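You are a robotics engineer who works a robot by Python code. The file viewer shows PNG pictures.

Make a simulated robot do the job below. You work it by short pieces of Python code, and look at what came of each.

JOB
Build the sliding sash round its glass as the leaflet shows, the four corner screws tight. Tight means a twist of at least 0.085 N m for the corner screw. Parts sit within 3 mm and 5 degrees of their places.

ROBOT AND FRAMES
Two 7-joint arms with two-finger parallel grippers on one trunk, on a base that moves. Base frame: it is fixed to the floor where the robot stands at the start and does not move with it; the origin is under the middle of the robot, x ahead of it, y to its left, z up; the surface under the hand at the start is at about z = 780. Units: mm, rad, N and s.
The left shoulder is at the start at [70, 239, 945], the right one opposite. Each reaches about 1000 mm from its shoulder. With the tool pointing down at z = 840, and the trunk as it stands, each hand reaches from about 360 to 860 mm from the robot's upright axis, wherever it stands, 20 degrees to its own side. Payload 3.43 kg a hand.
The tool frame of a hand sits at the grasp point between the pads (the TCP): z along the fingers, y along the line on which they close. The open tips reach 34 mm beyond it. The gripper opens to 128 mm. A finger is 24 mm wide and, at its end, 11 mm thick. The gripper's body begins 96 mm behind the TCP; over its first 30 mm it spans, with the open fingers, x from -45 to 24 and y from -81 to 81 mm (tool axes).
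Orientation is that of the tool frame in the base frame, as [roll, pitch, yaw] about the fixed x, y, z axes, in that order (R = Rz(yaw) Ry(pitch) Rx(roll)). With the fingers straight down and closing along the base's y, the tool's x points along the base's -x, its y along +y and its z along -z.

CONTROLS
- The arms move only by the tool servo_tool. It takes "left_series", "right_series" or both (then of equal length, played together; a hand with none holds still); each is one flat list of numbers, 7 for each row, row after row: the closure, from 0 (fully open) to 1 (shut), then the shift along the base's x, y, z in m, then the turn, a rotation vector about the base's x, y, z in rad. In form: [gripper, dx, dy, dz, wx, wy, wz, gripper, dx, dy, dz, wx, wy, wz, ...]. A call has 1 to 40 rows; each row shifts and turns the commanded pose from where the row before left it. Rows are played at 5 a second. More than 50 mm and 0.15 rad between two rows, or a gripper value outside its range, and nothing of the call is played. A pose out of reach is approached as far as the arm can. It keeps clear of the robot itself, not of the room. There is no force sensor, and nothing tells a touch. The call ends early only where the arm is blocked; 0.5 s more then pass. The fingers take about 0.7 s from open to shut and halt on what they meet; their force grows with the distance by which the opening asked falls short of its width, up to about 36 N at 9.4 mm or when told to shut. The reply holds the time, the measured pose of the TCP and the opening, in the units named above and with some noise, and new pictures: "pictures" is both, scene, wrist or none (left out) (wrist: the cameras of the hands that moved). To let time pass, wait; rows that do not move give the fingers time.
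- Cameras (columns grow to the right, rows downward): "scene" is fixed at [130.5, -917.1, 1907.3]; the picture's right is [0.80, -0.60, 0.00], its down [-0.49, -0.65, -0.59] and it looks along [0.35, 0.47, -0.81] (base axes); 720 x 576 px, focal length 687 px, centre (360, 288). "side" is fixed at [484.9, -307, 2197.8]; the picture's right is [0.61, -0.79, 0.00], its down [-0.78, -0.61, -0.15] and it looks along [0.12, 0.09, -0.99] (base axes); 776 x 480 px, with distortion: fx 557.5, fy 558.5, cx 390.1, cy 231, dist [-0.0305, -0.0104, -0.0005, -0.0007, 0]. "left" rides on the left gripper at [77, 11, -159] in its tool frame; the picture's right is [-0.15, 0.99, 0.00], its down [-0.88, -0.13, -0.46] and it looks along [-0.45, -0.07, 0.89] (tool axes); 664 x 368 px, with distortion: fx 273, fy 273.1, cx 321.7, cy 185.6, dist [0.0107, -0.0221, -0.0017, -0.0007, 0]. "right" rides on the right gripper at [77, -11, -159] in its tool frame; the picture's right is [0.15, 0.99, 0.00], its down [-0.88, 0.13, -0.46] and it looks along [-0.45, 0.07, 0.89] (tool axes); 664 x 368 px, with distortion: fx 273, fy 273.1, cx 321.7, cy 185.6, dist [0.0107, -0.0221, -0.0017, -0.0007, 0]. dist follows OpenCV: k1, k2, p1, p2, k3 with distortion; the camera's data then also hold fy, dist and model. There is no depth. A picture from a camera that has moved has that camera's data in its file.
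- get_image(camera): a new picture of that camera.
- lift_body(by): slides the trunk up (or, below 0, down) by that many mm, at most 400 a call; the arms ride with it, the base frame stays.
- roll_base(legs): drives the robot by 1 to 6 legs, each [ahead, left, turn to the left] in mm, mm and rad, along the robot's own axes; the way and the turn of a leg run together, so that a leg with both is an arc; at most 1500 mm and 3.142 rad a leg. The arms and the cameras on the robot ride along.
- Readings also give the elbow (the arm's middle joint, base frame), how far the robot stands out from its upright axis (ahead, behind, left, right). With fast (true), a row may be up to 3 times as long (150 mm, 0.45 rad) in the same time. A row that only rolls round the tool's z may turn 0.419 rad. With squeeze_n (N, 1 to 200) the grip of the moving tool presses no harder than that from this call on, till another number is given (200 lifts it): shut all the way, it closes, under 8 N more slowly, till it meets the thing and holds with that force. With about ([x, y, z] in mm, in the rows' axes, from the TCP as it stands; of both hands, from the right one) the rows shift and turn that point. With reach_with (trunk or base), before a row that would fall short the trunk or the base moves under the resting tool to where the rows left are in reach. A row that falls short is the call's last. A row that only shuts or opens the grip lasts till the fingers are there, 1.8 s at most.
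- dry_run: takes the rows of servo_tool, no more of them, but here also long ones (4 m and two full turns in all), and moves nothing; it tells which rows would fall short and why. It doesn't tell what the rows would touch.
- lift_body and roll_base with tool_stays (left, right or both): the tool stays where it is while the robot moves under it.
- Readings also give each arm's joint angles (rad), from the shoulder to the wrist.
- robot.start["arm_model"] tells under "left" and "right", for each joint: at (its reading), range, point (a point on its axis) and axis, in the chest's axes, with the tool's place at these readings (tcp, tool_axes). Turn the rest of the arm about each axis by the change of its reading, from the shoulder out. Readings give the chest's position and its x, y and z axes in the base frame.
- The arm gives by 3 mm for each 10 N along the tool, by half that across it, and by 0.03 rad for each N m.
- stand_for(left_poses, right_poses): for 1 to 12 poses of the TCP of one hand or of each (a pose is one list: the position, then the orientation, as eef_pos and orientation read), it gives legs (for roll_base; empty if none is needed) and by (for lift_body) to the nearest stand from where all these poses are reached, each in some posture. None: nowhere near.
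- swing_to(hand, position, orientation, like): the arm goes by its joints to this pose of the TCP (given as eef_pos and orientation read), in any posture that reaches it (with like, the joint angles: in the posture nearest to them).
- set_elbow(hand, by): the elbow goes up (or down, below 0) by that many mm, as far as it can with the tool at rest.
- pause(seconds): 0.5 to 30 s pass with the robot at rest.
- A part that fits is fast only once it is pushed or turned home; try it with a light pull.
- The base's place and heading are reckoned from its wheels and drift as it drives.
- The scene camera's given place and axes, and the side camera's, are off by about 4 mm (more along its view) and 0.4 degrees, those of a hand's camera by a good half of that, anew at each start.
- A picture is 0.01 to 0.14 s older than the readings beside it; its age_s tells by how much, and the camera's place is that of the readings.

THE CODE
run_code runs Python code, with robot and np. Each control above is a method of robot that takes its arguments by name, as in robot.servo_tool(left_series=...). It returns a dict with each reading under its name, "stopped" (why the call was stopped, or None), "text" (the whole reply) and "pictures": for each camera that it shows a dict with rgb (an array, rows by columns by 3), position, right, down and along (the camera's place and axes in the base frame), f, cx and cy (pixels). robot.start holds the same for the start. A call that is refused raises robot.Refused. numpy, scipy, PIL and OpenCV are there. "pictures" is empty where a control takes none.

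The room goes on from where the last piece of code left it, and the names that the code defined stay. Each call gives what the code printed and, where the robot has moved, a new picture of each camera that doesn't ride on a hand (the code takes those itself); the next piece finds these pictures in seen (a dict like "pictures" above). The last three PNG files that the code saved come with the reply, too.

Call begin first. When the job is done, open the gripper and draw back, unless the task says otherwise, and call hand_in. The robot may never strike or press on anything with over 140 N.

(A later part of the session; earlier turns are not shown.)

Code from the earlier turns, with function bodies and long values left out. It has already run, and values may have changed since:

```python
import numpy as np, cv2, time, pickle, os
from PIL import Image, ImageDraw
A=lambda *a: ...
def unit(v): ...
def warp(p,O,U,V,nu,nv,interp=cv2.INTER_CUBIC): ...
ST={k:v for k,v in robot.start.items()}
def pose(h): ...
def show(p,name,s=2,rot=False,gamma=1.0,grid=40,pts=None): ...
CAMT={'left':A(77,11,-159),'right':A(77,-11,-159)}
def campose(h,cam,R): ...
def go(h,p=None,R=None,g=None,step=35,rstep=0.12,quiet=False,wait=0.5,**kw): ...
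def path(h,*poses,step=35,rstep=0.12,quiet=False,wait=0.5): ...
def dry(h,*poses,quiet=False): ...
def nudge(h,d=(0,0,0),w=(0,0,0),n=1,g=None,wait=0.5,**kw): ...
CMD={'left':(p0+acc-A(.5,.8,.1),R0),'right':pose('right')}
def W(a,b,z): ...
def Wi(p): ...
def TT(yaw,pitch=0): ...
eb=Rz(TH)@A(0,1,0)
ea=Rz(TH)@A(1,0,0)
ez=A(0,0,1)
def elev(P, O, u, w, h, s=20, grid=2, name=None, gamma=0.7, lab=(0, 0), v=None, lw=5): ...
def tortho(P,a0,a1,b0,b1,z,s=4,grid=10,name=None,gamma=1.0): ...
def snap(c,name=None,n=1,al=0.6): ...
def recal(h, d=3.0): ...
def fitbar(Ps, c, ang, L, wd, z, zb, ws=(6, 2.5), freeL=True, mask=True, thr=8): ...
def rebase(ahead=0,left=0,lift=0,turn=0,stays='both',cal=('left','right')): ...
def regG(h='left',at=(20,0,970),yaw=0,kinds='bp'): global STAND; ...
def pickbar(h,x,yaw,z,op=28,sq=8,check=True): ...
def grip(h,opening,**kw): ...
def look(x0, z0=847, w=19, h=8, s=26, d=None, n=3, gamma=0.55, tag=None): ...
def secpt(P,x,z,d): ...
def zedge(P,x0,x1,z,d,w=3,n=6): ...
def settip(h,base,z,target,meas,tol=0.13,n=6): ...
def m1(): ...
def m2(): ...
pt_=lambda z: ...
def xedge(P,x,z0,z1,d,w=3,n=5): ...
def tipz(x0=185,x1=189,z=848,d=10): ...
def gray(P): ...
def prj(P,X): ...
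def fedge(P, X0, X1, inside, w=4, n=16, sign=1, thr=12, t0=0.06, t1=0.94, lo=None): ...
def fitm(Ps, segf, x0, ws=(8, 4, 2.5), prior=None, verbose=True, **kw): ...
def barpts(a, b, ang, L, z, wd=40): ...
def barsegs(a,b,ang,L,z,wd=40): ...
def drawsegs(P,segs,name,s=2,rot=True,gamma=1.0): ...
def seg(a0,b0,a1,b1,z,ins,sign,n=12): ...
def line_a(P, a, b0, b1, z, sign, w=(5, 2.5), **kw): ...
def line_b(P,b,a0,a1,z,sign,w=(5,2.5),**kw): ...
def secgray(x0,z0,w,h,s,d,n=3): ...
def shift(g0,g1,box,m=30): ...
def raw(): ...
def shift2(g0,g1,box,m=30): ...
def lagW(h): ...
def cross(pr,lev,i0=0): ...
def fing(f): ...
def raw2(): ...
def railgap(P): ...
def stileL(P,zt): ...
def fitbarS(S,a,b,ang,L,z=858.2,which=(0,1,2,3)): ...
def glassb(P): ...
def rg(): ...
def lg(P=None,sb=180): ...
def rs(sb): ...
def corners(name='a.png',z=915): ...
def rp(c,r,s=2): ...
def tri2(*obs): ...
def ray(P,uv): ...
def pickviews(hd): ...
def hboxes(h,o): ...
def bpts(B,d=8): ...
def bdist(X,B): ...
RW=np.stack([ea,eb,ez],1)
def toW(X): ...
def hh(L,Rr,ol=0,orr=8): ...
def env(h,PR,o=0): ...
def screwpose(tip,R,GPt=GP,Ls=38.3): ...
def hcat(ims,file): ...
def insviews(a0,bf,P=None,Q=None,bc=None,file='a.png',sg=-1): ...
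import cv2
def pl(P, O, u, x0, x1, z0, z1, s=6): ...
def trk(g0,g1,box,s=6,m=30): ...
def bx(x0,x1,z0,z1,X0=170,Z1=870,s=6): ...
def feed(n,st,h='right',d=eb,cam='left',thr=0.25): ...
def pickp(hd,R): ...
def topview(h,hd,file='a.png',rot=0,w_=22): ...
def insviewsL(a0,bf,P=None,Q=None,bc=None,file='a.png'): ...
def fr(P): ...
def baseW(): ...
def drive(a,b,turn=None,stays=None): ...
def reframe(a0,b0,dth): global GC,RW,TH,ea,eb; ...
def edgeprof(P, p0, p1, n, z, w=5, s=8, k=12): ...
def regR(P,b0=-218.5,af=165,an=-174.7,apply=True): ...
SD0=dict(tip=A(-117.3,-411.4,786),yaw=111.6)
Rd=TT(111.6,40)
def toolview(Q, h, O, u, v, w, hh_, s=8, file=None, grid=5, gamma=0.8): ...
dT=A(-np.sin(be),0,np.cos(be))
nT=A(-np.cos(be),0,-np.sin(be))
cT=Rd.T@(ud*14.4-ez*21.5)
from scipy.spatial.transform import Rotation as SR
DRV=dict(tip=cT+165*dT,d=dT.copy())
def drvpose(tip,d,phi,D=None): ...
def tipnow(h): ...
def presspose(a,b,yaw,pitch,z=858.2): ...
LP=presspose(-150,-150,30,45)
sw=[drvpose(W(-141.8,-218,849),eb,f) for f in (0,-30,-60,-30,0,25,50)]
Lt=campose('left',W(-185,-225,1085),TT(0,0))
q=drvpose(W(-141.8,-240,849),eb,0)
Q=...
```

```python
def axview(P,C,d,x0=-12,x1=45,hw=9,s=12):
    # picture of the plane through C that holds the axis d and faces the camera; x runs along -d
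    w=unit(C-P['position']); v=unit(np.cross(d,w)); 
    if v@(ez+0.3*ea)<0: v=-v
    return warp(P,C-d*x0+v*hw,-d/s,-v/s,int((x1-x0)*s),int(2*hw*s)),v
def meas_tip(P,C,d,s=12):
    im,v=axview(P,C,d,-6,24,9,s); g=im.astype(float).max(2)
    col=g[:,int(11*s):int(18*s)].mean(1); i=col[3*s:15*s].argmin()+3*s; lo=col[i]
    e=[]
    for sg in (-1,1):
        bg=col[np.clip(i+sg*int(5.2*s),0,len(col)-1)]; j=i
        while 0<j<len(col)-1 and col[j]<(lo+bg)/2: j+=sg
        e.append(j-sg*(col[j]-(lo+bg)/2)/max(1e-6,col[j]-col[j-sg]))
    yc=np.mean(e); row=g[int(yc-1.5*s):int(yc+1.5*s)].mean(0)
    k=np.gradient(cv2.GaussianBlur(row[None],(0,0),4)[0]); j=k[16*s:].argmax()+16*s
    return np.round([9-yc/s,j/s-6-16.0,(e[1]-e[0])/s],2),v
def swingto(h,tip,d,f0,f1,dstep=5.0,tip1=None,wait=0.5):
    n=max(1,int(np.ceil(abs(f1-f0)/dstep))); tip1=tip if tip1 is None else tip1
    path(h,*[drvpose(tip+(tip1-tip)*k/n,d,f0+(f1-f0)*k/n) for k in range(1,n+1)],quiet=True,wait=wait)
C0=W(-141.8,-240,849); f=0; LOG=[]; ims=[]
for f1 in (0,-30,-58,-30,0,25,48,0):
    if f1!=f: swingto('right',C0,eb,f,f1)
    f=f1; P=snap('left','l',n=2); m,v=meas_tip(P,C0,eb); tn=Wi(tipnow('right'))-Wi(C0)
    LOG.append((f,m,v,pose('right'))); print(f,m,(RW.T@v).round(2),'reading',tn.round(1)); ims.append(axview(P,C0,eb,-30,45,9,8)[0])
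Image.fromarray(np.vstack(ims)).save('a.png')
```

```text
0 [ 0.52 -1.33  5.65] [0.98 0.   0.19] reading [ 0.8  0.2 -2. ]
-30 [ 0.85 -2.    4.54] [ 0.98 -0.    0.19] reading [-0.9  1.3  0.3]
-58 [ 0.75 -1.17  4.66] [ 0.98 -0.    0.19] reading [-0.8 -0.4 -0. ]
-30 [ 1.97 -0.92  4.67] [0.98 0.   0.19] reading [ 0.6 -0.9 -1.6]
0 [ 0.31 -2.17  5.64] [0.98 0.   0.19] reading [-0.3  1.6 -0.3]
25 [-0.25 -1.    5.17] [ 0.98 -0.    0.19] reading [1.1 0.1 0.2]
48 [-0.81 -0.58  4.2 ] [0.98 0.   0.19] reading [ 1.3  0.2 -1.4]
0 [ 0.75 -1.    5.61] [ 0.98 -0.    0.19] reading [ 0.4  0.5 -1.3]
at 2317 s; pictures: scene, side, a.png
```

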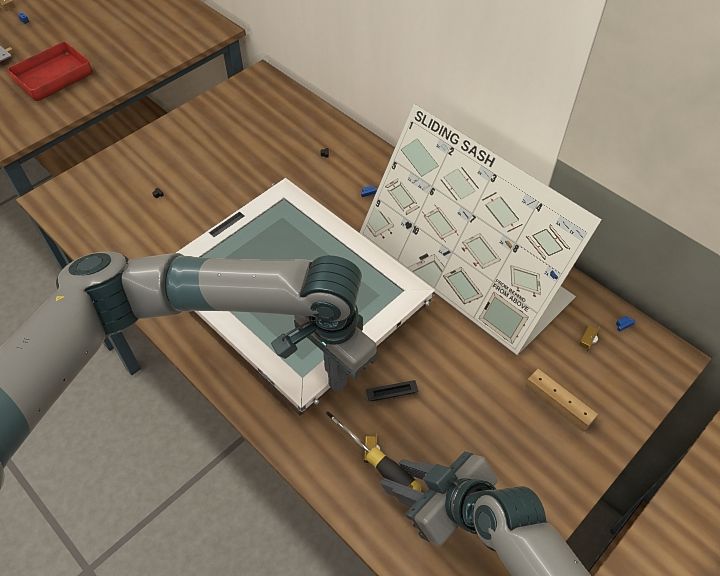

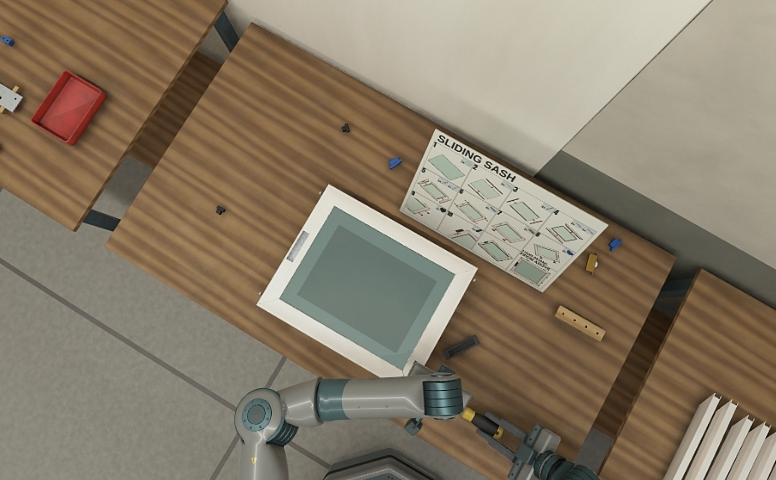

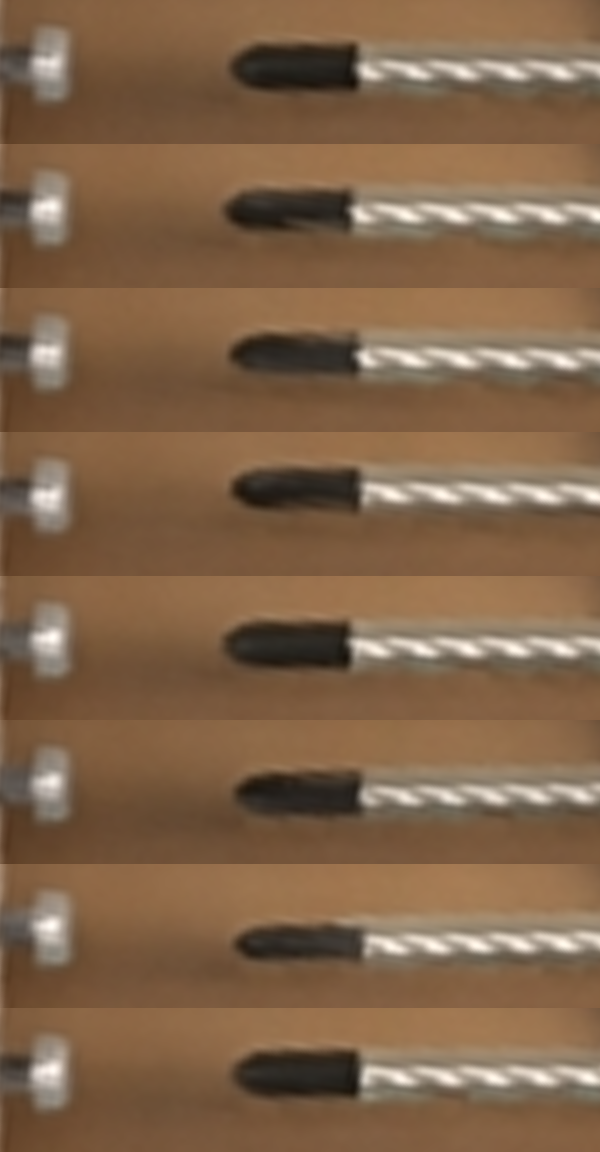

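```python
DRV['tip']=DRV['tip']-1.2*nT+1.2*dT
DRV['d']=unit(DRV['tip']-cT)
go('right',*drvpose(C0,eb,0),quiet=True)
LP=presspose(-150,-148,33,48); print(Wi(LP[0]+LP[1]@CAMT['left']))
wp=[(W(-150,-200,950),TT(15,25)),(LP[0]+ez*30,LP[1])]
if dry('left',*wp): path('left',*wp); go('left',LP[0]+ez*6,LP[1],step=6)
P=snap('left','l',n=3); show(P,'b.png',rot=True)
m,v=meas_tip(P,C0,eb); print(m,RW.T@v)
Image.fromarray(axview(P,C0,eb,-45,45,14,14)[0]).save('a.png')
```

```text
[-312.257 -240.255  937.157]
4 rows: every row is in reach
 left at [ 356.2 -403.1  918.2] cmd-meas [ 0.1  0.9 -0.2] [ 0.2  0.  -0. ] open 0.2
 left at [ 356.4 -402.5  893.4] cmd-meas [-0.1  0.3  0.6] [ 0.2 -0.1  0.2] open 0.2
[0.97 1.   4.08] [ 0.472 -0.     0.882]
at 2322 s; pictures: scene, side, b.png, a.png
```

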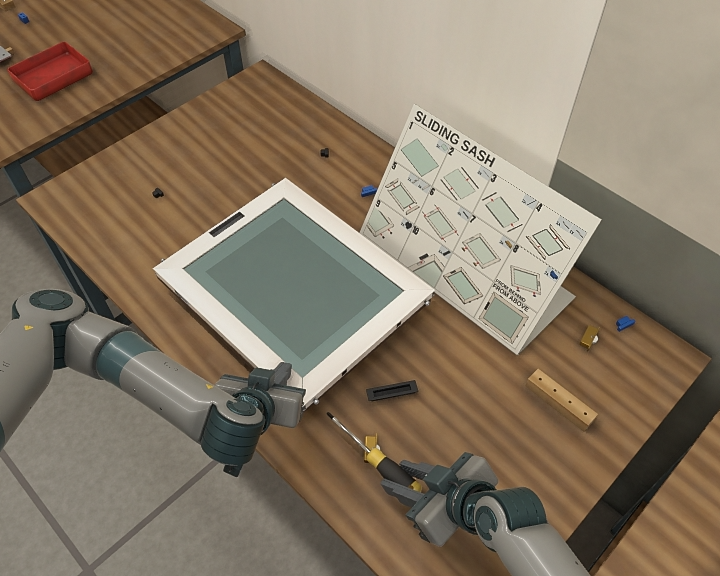

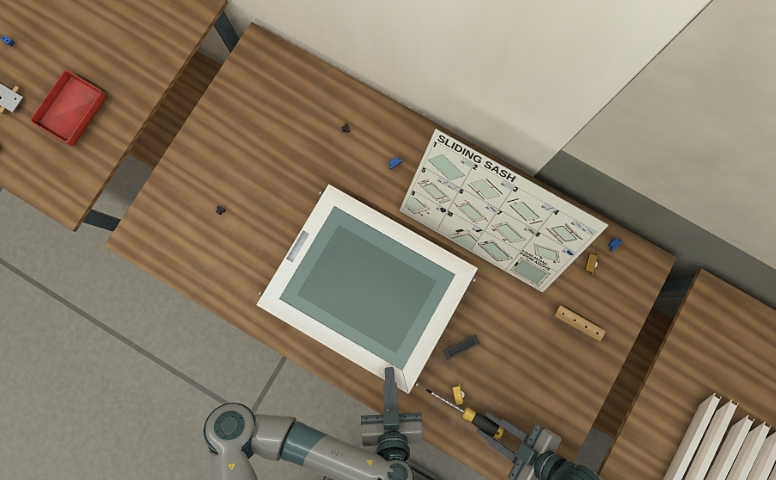

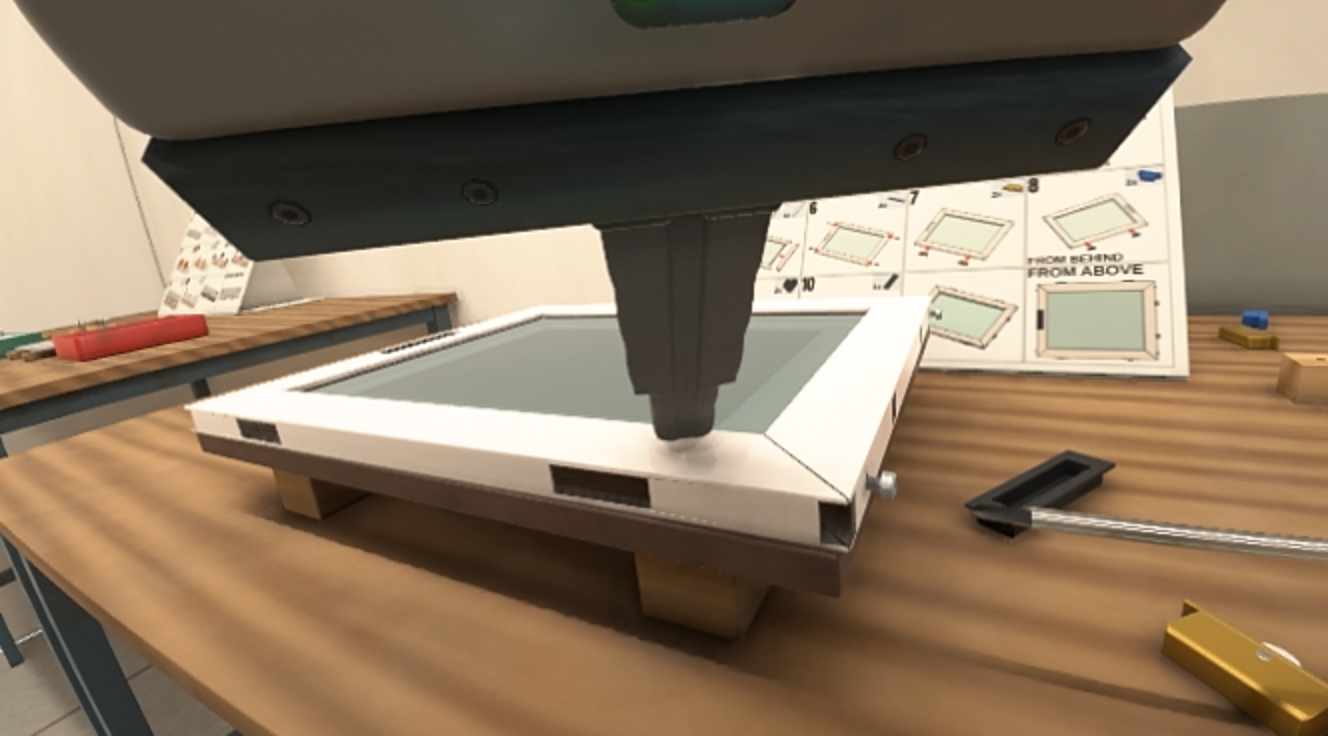

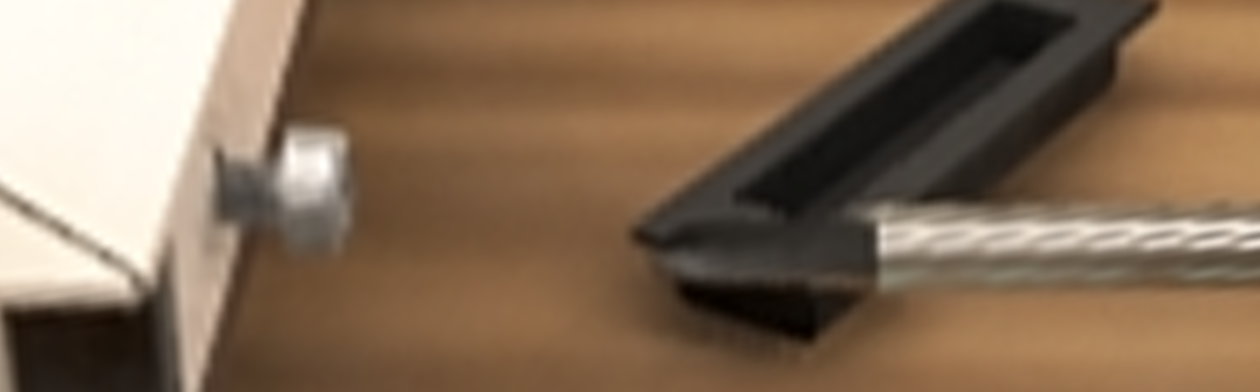

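```python
Qpick=Q if False else None
Q=snap('right','r',n=3); toolview(Q,'right',cT,(0,-1,0),nT,40,50,s=8,file='b.png')
print(Wi(tipnow('right')),lagW('right'))
im,v=axview(P,C0,eb,-45,150,20,7); Image.fromarray(im).save('a.png')
```

```text
[-140.191 -240.083  846.111] [-1.7 -0.   1.8]
at 2322 s; pictures: b.png, a.png
```

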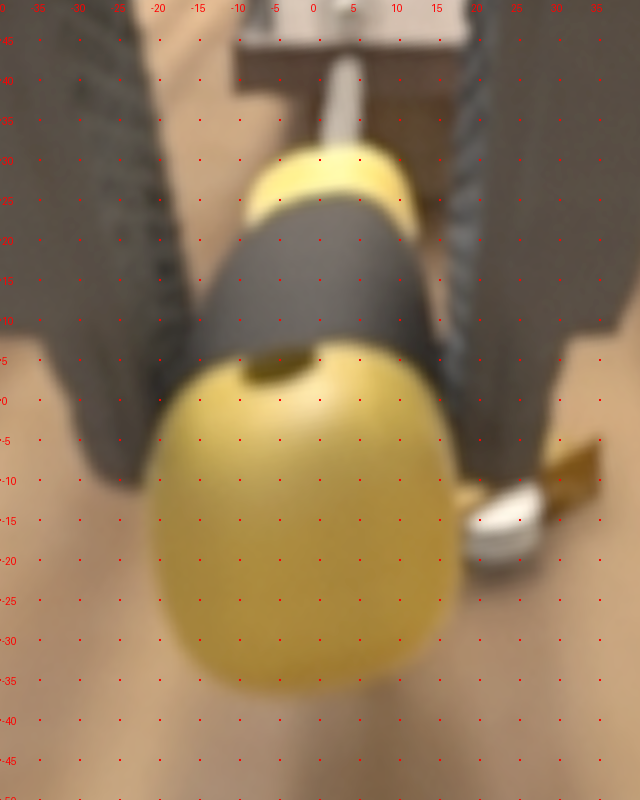

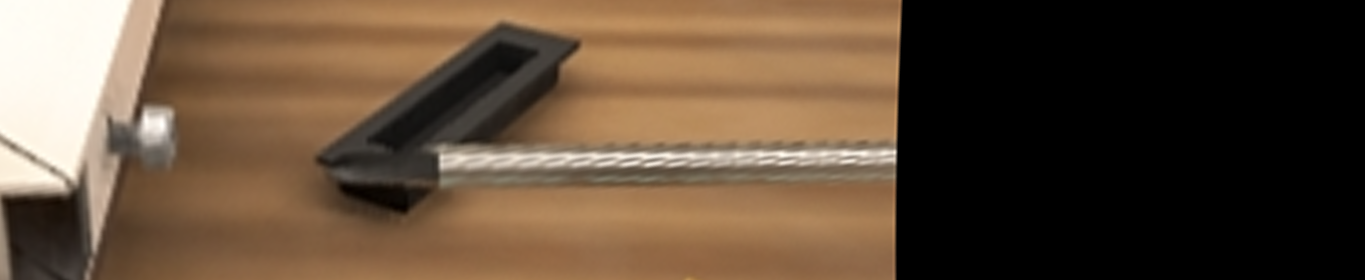

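```python
hd=np.cos(np.radians(33))*ea+np.sin(np.radians(33))*eb
go('left',LP[0]+ez*1.5,LP[1],step=3); print(lagW('left'))
for k in range(4):
    nudge('left',-ez*1.4+hd*(0.45 if k else 0)); print(Wi(pose('left')[0]).round(1),lagW('left'))
HD=W(-140.8,-218.6,849); OFF=ez*3.5
C1=HD-eb*8
go('right',*drvpose(C1+OFF,eb,0),step=5,quiet=True)
P=snap('left','l',n=3); Image.fromarray(axview(P,HD,eb,-20,40,12,16)[0]).save('a.png')
```

```text
left at [ 356.  -402.9  888.5] cmd-meas [0.3 0.7 1. ] [0.2 0.  0.2] open 0.2
[0.4 0.6 1. ]
[-164.4 -157.4  889.2] [ 0.5  0.3 -1.1]
[-163.6 -156.3  889.3] [-0.  -0.5 -2.6]
[-163.7 -156.3  889.3] [ 0.5 -0.3 -4. ]
[-163.1 -156.   889.2] [ 0.3 -0.3 -5.3]
Traceback (most recent call last):
  File "code268", line 8, in <module>
    P=snap('left','l',n=3); Image.fromarray(axview(P,HD,eb,-20,40,12,16)[0]).save('a.png')
IndexError: only integers, slices (`:`), ellipsis (`...`), numpy.newaxis (`None`) and integer or boolean arrays are valid indices
at 2329 s; pictures: scene, side
```

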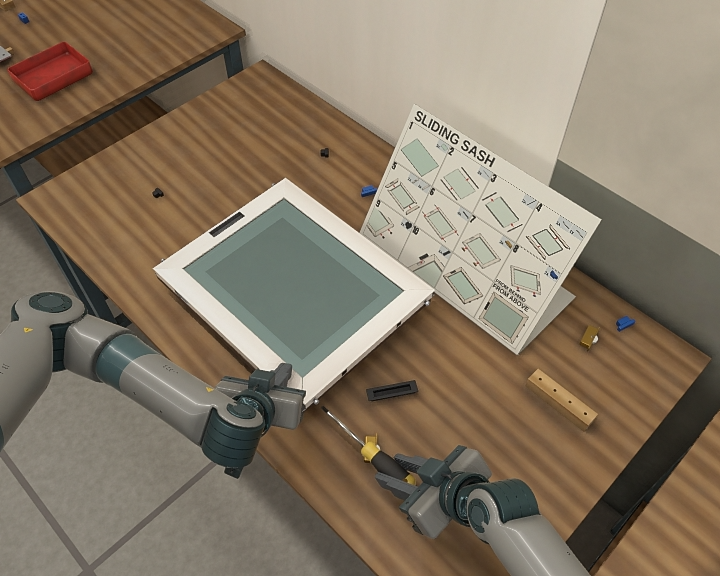

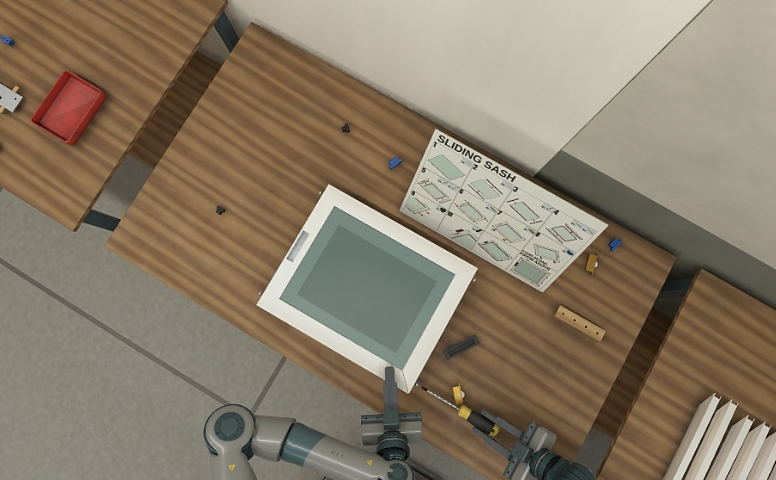

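```python
import dis
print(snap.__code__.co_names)
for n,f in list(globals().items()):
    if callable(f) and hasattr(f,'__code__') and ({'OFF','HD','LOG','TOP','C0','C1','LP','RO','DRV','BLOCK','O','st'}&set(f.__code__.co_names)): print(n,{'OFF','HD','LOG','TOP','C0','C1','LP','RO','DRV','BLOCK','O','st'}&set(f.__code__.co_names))
dis.dis(snap)
```

```text
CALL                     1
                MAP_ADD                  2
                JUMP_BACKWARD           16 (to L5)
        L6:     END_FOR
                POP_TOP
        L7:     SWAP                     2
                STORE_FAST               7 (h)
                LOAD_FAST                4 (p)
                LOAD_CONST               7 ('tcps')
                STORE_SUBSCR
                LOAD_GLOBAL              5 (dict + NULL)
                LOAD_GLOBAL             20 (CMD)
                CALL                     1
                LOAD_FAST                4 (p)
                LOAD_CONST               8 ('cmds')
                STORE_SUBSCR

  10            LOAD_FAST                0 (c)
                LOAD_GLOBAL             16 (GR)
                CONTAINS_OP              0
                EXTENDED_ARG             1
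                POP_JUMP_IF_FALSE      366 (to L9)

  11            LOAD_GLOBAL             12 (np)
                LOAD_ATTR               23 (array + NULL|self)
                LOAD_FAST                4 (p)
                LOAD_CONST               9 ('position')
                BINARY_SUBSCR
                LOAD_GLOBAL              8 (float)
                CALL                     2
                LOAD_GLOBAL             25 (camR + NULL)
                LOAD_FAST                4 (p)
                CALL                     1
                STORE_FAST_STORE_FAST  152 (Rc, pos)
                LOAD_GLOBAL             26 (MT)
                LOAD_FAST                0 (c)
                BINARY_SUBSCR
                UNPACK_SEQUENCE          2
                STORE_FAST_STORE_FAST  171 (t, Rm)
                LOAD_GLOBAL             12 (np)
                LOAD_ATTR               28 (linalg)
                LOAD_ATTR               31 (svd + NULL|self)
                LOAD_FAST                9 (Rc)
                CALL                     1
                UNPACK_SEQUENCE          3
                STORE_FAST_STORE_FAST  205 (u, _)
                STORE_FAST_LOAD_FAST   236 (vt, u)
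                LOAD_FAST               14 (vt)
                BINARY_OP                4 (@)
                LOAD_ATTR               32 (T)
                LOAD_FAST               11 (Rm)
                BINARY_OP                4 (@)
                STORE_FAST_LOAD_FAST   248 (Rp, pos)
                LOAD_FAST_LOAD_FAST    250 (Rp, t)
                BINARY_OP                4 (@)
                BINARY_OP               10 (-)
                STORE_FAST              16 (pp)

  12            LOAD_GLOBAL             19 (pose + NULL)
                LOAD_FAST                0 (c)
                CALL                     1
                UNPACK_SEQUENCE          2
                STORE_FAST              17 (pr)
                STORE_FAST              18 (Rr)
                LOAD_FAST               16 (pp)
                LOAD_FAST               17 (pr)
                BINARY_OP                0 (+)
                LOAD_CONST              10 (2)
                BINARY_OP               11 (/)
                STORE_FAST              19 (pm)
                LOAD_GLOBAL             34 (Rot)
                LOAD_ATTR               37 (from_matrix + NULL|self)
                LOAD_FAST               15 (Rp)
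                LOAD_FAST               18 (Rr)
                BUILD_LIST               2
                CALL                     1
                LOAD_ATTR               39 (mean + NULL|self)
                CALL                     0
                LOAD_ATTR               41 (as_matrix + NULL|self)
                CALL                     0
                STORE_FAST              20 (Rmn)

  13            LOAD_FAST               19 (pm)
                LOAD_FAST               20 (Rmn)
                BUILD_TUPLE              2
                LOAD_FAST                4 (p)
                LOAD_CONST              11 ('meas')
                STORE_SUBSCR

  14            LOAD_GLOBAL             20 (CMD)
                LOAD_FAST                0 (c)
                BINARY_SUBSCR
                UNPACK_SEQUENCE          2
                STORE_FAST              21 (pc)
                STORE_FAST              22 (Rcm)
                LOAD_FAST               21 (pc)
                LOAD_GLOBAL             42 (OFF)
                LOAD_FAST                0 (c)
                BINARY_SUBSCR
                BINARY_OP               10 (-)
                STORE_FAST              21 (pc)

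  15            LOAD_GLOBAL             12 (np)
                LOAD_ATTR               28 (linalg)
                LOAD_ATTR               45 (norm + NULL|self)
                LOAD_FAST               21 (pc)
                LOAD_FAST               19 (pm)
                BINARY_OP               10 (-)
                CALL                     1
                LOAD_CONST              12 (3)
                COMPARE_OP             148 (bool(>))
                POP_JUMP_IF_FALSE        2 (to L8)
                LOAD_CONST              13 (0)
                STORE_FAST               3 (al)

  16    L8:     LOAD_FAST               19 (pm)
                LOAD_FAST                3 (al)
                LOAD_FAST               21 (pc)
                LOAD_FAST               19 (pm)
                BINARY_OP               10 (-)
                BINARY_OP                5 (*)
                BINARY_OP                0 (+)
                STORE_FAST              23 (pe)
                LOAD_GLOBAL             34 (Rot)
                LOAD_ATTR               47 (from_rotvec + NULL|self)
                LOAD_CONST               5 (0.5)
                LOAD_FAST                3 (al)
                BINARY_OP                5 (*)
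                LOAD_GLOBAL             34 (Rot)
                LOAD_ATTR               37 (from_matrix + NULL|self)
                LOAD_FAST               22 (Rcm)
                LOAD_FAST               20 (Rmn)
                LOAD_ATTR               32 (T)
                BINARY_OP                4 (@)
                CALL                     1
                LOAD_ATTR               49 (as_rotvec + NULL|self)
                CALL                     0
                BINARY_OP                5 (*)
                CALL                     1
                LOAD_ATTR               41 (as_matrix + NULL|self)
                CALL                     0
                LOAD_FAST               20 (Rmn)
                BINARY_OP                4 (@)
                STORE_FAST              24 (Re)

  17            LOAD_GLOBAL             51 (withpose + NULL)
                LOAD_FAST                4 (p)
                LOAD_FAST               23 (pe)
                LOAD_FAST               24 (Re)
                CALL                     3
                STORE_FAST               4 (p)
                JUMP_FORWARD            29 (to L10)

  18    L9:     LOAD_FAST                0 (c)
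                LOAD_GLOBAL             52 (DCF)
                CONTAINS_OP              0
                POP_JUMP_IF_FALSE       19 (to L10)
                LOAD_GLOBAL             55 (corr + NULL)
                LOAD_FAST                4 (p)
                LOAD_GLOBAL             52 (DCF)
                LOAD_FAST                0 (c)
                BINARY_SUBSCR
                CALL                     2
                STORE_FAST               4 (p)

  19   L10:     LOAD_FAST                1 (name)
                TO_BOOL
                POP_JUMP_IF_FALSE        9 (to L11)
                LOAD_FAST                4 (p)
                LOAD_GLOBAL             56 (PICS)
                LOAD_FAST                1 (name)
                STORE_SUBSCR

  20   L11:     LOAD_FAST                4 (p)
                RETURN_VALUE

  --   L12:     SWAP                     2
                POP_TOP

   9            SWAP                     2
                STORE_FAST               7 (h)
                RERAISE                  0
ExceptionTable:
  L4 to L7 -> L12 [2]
at 2329 s; pictures: none, as the robot has not moved
```

```python
OFF={'left':np.zeros(3),'right':np.zeros(3)}
import types
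def gl(code):
    s={i.argval for i in dis.get_instructions(code) if i.opname=='LOAD_GLOBAL'}
    for c in code.co_consts:
        if isinstance(c,types.CodeType): s|=gl(c)
    return s
G_={}
for n_,f_ in list(globals().items()):
    if isinstance(f_,types.FunctionType) and f_.__globals__ is globals():
        for x_ in gl(f_.__code__):
            if x_ in globals() and not callable(globals()[x_]) and not isinstance(globals()[x_],types.ModuleType): G_.setdefault(x_,[]).append(n_)
print({k:v[:3] for k,v in G_.items()})
P=snap('left','l',n=3); Image.fromarray(axview(P,HD,eb,-20,40,12,16)[0]).save('a.png')
```

```text
{'ST': ['upd', 'pose', 'chest'], 'GR': ['play', 'go', 'dry'], 'CMD': ['play', 'go', 'dry'], 'robot': ['play', 'dry', 'snap'], 'OFF': ['snap'], 'MT': ['snap', 'withpose', 'picpose'], 'PICS': ['snap', 'sheet', 'sh'], 'DCF': ['snap'], 'lu': ['leafpose', 'leafimg', 'leafpose2'], 'lv': ['leafpose', 'leafimg', 'leafpose2'], 'ln': ['leafpose', 'leafpose2'], 'Rl': ['leafpose', 'leafpose2'], 'TLc': ['leafpose', 'leafimg', 'leafpose2'], '_AX': ['fk'], 'AM': ['fk'], '_PT': ['fk'], 'LIM': ['ik1', 'margin', 'iks'], 'RD': ['tilt'], 'CAMT': ['campose'], 'MASK': ['edges'], 'STAND': ['regstand'], 'GC': ['W', 'Wi', 'reframe'], 'TH': ['W', 'Wi', 'TT'], 'OBS': ['look', 'secpt', 'zedge'], 'DC': ['withpose'], 'eb': ['tipmeas', 'tortho', 'barpts'], 'ea': ['tortho', 'barpts', 'seg'], 'ez': ['darkbar', 'settip', 'barpts'], 'Rt': ['pt_'], 'cp_': ['pt_'], 'P0': ['raw', 'raw2'], 'CMDb': ['stileL'], 'RW': ['toW'], 'BLOCK': ['env'], 'g0': ['feed'], 'BXN': ['feed'], 'GP': ['pickp'], 'DRV': ['drvpose', 'tipnow'], 'nT': ['drvpose']}
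at 2329 s; pictures: a.png
```

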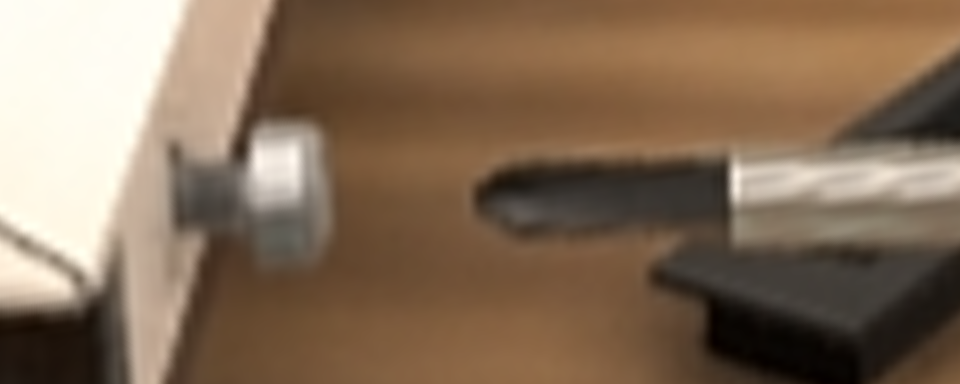

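```python
SV={}
def sv_init(cam,HDp,d):
    P=snap(cam,cam[0],n=4); SV.update(cam=cam,P=P,HD=HDp.copy(),d=d.copy()); return P
def sv_img(n=2,x0=-20,x1=40,hw=12,s=16):
    Pn=snap(SV['cam'],SV['cam'][0],n=n); Pf=dict(SV['P']); Pf['rgb']=Pn['rgb']
    im,v=axview(Pf,SV['HD'],SV['d'],x0,x1,hw,s); SV['v']=v; return im
def gry(im): return cv2.GaussianBlur(im.astype(np.float32).mean(2),(0,0),3)
def tmatch(g,T,x0,x1,y0,y1):
    r=cv2.matchTemplate(g[y0:y1,x0:x1],T,cv2.TM_CCOEFF_NORMED); j,i=np.unravel_index(r.argmax(),r.shape)
    return x0+i,y0+j,float(r.max())
def sv_templates(im,xb,ys,xh,yh):
    # xb,ys: pixel of the black/silver boundary on the shaft's centre line; xh,yh: pixel of the head's top centre
    g=gry(im); SV['Ts']=g[ys-48:ys+48,xb-40:xb+150].copy(); SV['Th']=g[yh-80:yh+80,xh-85:xh-20].copy()
def sv_meas(im=None):
    im=sv_img() if im is None else im; g=gry(im)
    x,y,r=tmatch(g,SV['Ts'],330,960,60,324); tip=A((x+40)/16-20-16.1,12-(y+48)/16,r)
    x,y,r=tmatch(g,SV['Th'],100,380,70,314); head=A((x+85)/16-20,12-(y+80)/16,r)
    SV['last']=im; return tip.round(2),head.round(2)
sv_init('left',HD,eb); im=sv_img(4); sv_templates(im,730,199,318,195); print(sv_meas(im),RW.T@SV['v'])
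DOFF=ez*3.5; f=0; WL=[]; ims=[]
for f1 in (-30,-58,-30,0,25,48,20,-10,-58,0):
    swingto('right',C1+DOFF,eb,f,f1); f=f1
    t,hd_=sv_meas(); tn=Wi(tipnow('right'))-Wi(C1); WL.append((f,*t[:2],*tn)); print(f,t,hd_,'reading',tn.round(1)); ims.append(SV['last'][100:290:2,::2])
Image.fromarray(np.vstack(ims)).save('a.png')
```

```text
(array([ 9.52, -0.44,  1.  ]), array([-0.12, -0.19,  1.  ])) [0.444 0.    0.896]
-30 [9.52 2.   0.97] [-0.25 -0.19  1.  ] reading [ 0.7 -1.4  3.9]
-58 [8.09 2.25 0.97] [-0.25 -0.19  1.  ] reading [0.6 0.9 3.8]
-30 [8.4  1.81 0.98] [-0.25 -0.19  1.  ] reading [0.5 0.  3. ]
0 [8.09 1.31 0.97] [0.31 0.19 0.99] reading [0.1 1.4 3.9]
25 [8.21 1.06 0.95] [0.31 0.06 0.99] reading [1.  0.7 2. ]
48 [8.46 0.06 0.98] [0.38 0.06 0.99] reading [-0.6  0.3  2. ]
20 [9.46 1.81 0.95] [0.19 0.   0.99] reading [ 1.6 -0.   3.2]
-10 [9.02 0.94 0.96] [0.19 0.06 0.99] reading [ 0.8 -0.1  2.2]
-58 [8.96 1.44 0.96] [0.19 0.19 0.99] reading [ 0.7 -0.5  1.4]
0 [8.27 0.25 0.97] [0.12 0.06 0.99] reading [ 0.4 -0.3  2.5]
at 2353 s; pictures: scene, side, a.png
```

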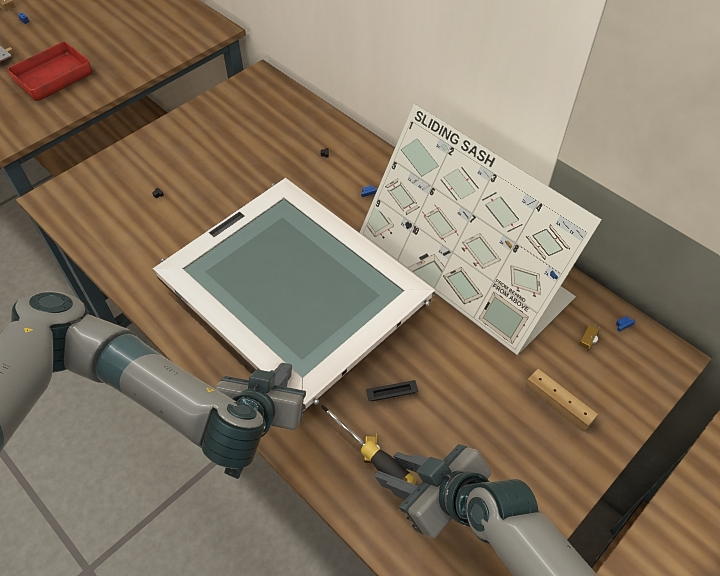

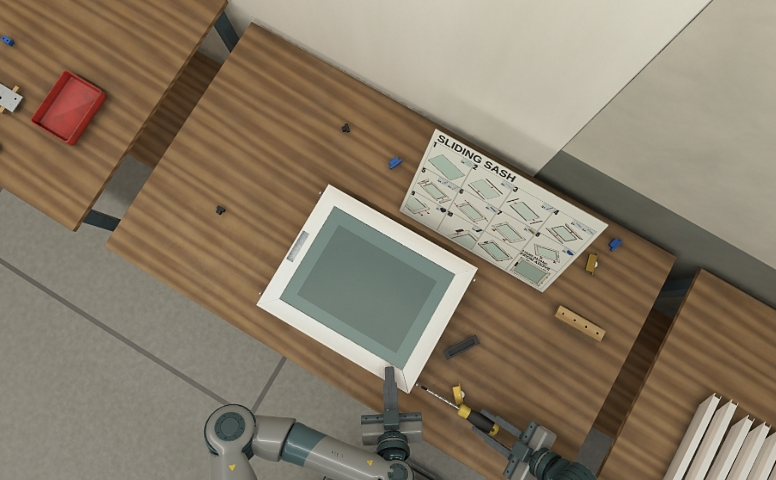

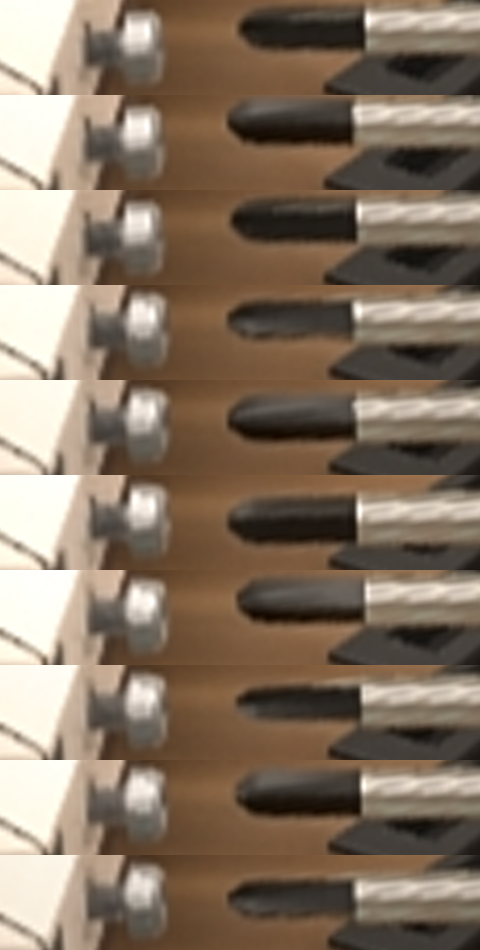

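```python
def doff(f): return ez*(2.1+0.010*f)
def at(x,f,extra=0): return drvpose(SV['HD']-SV['d']*x+doff(f)+extra,SV['d'],f)
def arc(h,x0,f0,x1,f1,dstep=5.0,extra=0,wait=0.5):
    n=max(1,int(np.ceil(max(abs(f1-f0)/dstep,abs(x1-x0)/2.0))))
    path(h,*[at(x0+(x1-x0)*k/n,f0+(f1-f0)*k/n,extra) for k in range(1,n+1)],quiet=True,wait=wait)
arc('right',8,0,4,-58); x=4; f=-58; ims=[]
for x1 in (2,1,0,-1,-2,-3,-4):
    arc('right',x,f,x1,f); x=x1
    t,hd_=sv_meas(); print(x,t,hd_,lagW('right')); ims.append(SV['last'][100:290:2,::2])
    if t[0]-x>2.0: break
Image.fromarray(np.vstack(ims)).resize((960,190*len(ims))).save('a.png')
```

```text
2 [2.9  0.44 0.97] [0.12 0.12 0.99] [-0.5  0.4  0.8]
1 [2.4  0.5  0.97] [0.12 0.12 0.99] [-0.   0.1  0.7]
0 [0.84 1.   0.96] [0.12 0.12 0.99] [-0.3 -0.1 -0.4]
-1 [0.27 1.25 0.96] [0.06 0.19 0.99] [-1.  -0.5  0.7]
-2 [0.21 1.25 0.96] [-0.06  0.19  0.99] [-0.4  1.7 -0.3]
at 2362 s; pictures: scene, side, a.png
```

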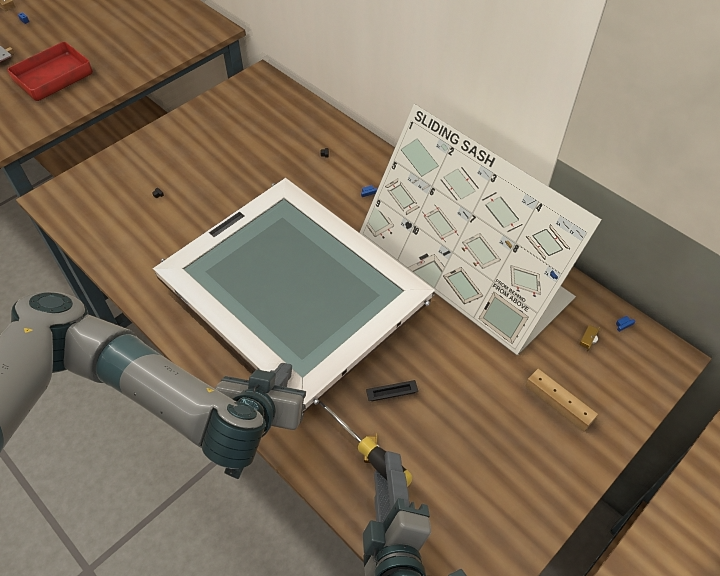

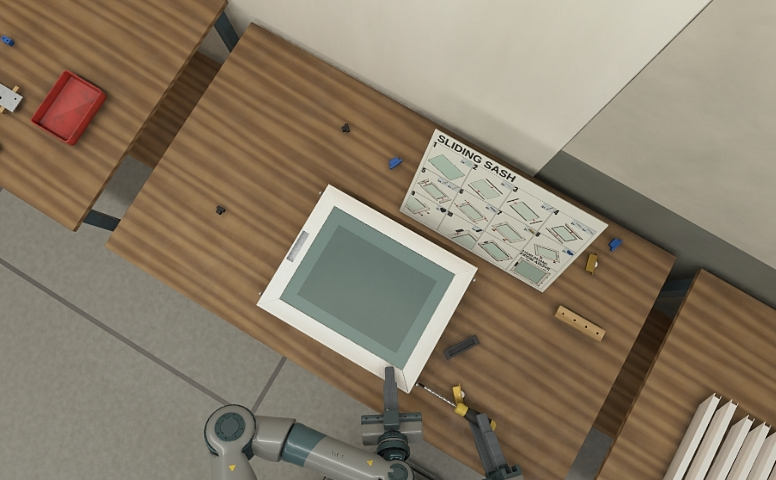

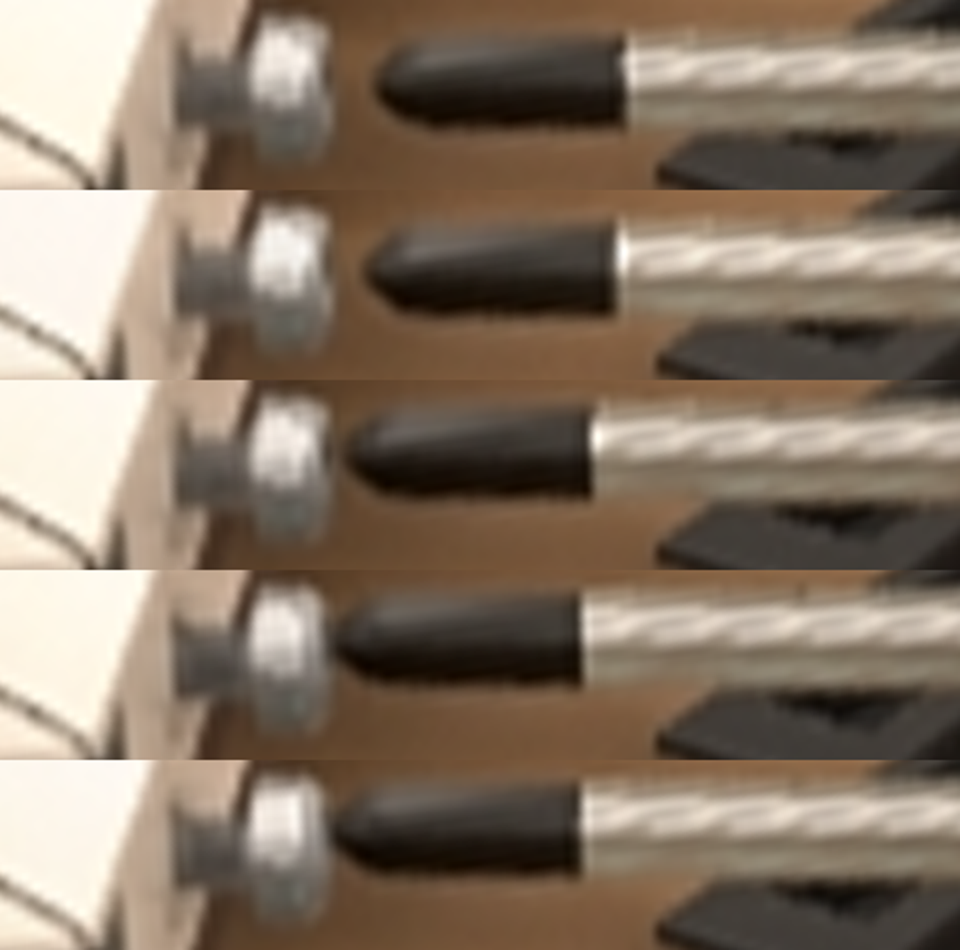

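```python
DO=dict(v=-ea*1.5+ez*1.7)
def doff(f): return DO['v']+ez*0.010*f
arc('right',-2,f,2,f); x=2; ims=[]
t,hd_=sv_meas(); print(x,t,hd_,lagW('right'))
for x1 in (1,0,-1,-2,-3,-4):
    arc('right',x,f,x1,f); x=x1
    t,hd_=sv_meas(); print(x,t,hd_,lagW('right')); ims.append(SV['last'][100:290:2,::2])
    if t[0]-x>2.0: break
Image.fromarray(np.vstack(ims)).resize((960,190*len(ims))).save('a.png')
```

```text
2 [ 2.52 -0.81  0.97] [0.19 0.19 0.99] [-0.8  0.9  1.9]
1 [ 1.46 -0.75  0.96] [0.19 0.19 0.99] [-0.5 -0.4  1.1]
0 [ 0.27 -0.25  0.96] [0.19 0.19 0.99] [-2.7 -0.8  1.3]
-1 [ 0.27 -0.31  0.96] [0.06 0.12 0.99] [-2.5  0.1  1.1]
-2 [-0.23 -0.31  0.96] [-0.25  0.19  0.99] [-2.4  1.1  1. ]
-3 [-0.73 -0.25  0.95] [-0.62  0.25  0.98] [-2.7  1.8  1.6]
at 2367 s; pictures: scene, side, a.png
```

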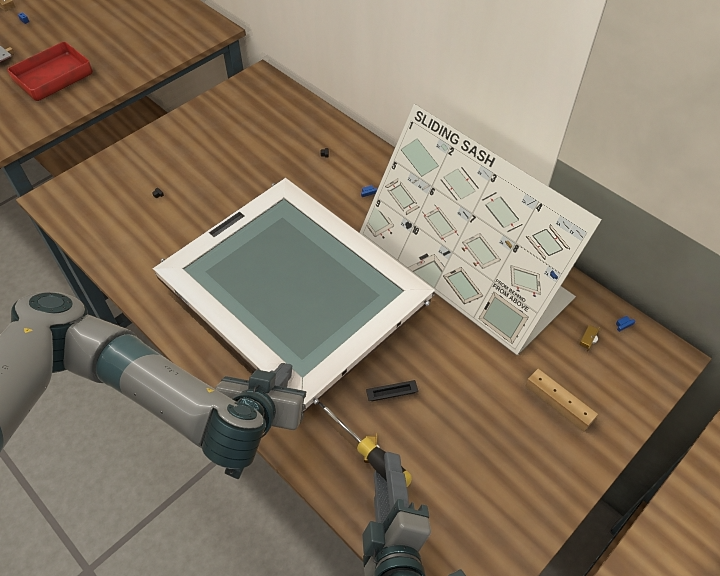

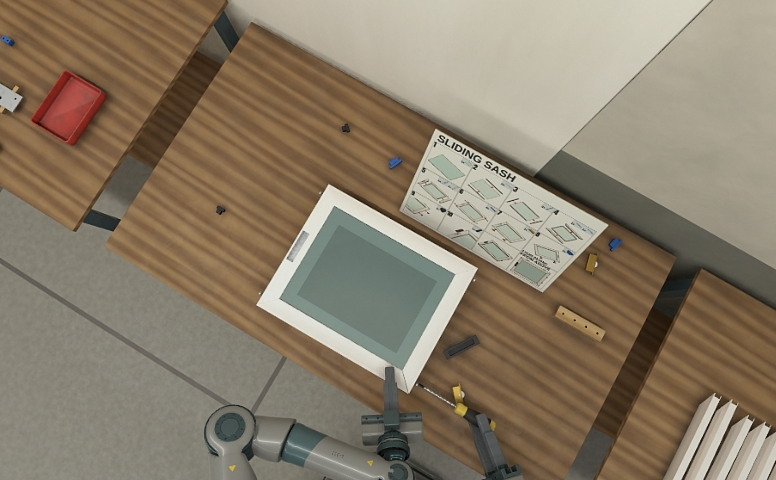

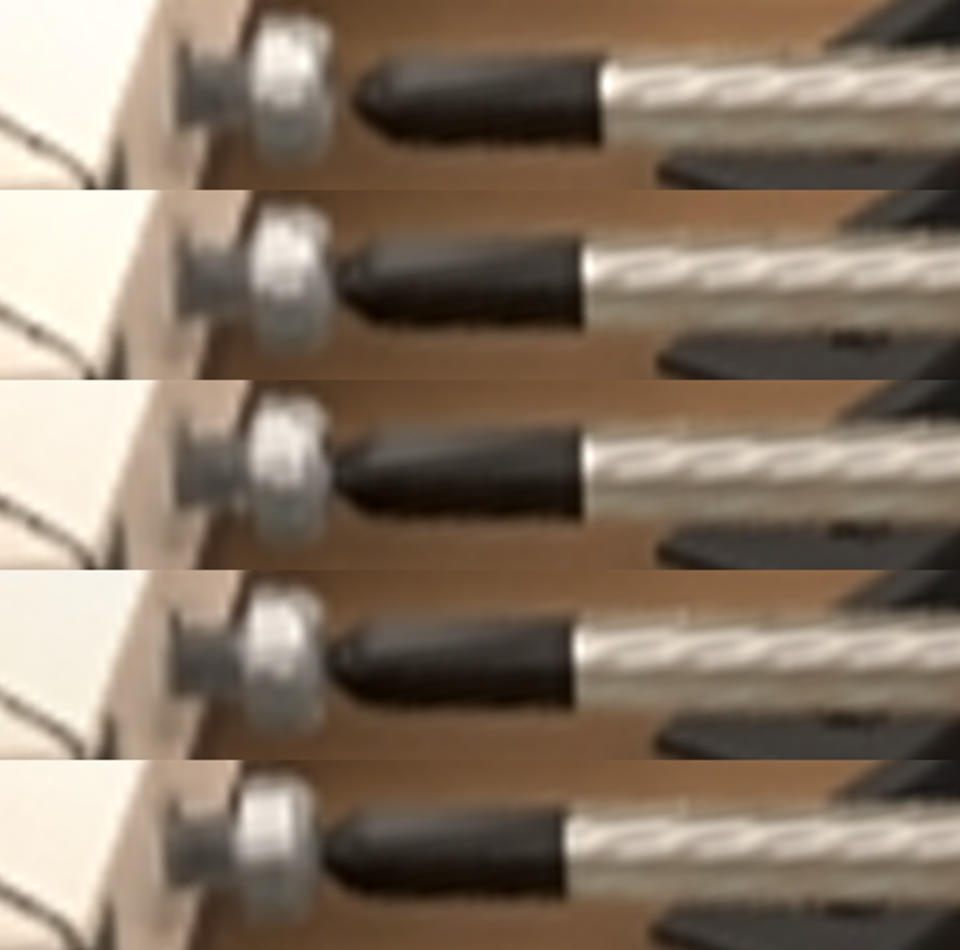

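```python
arc('right',x,f,-1.3,f); x=-1.3; ims=[]
t,hd_=sv_meas(); print(x,t,hd_,lagW('right'))
for f1 in range(-48,45,10):
    arc('right',x,f,x,f1); f=f1
    t,hd_=sv_meas(); print(f,t,hd_,'rel',(t-hd_)[:2].round(2),lagW('right')); ims.append(SV['last'][100:290:2,100:800:2])
Image.fromarray(np.hstack([np.vstack(ims[:5]),np.vstack(ims[5:])])).resize((1400,950)).save('a.png')
```

```text
-1.3 [-0.54 -0.25  0.95] [-0.56  0.19  0.98] [-3.   0.1  1.3]
-48 [-0.29 -0.5   0.97] [-0.31  0.12  0.98] rel [ 0.02 -0.62] [ 0.6 -0.2  0.8]
-38 [-0.54 -0.12  0.95] [-0.5   0.19  0.97] rel [-0.04 -0.31] [-1.6 -0.2  0.8]
-28 [-0.48 -1.69  0.98] [-0.5   0.19  0.98] rel [ 0.02 -1.88] [-1.9  0.7  0.8]
-18 [-0.35 -1.75  0.98] [-0.25  0.12  0.98] rel [-0.1  -1.87] [-0.8 -0.6  0.7]
-8 [-0.16 -2.5   0.97] [-0.12  0.19  0.98] rel [-0.04 -2.69] [-1.3 -1.5  1.6]
2 [-0.23 -1.81  0.98] [-0.25  0.12  0.98] rel [ 0.02 -1.93] [0.1 0.1 0.2]
12 [-0.91 -1.62  0.95] [-0.12  0.25  0.98] rel [-0.79 -1.87] [-1.4 -0.1  0. ]
22 [-0.79 -1.69  0.95] [-0.12  0.12  0.98] rel [-0.67 -1.81] [-1.2 -0.4  0.3]
32 [-0.79 -1.56  0.95] [0.   0.19 0.98] rel [-0.79 -1.75] [-1.3 -1.1  0.6]
42 [-0.23 -1.12  0.97] [-0.06  0.06  0.98] rel [-0.17 -1.18] [-0.7  0.5  1.2]
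at 2383 s; pictures: scene, side, a.png
```

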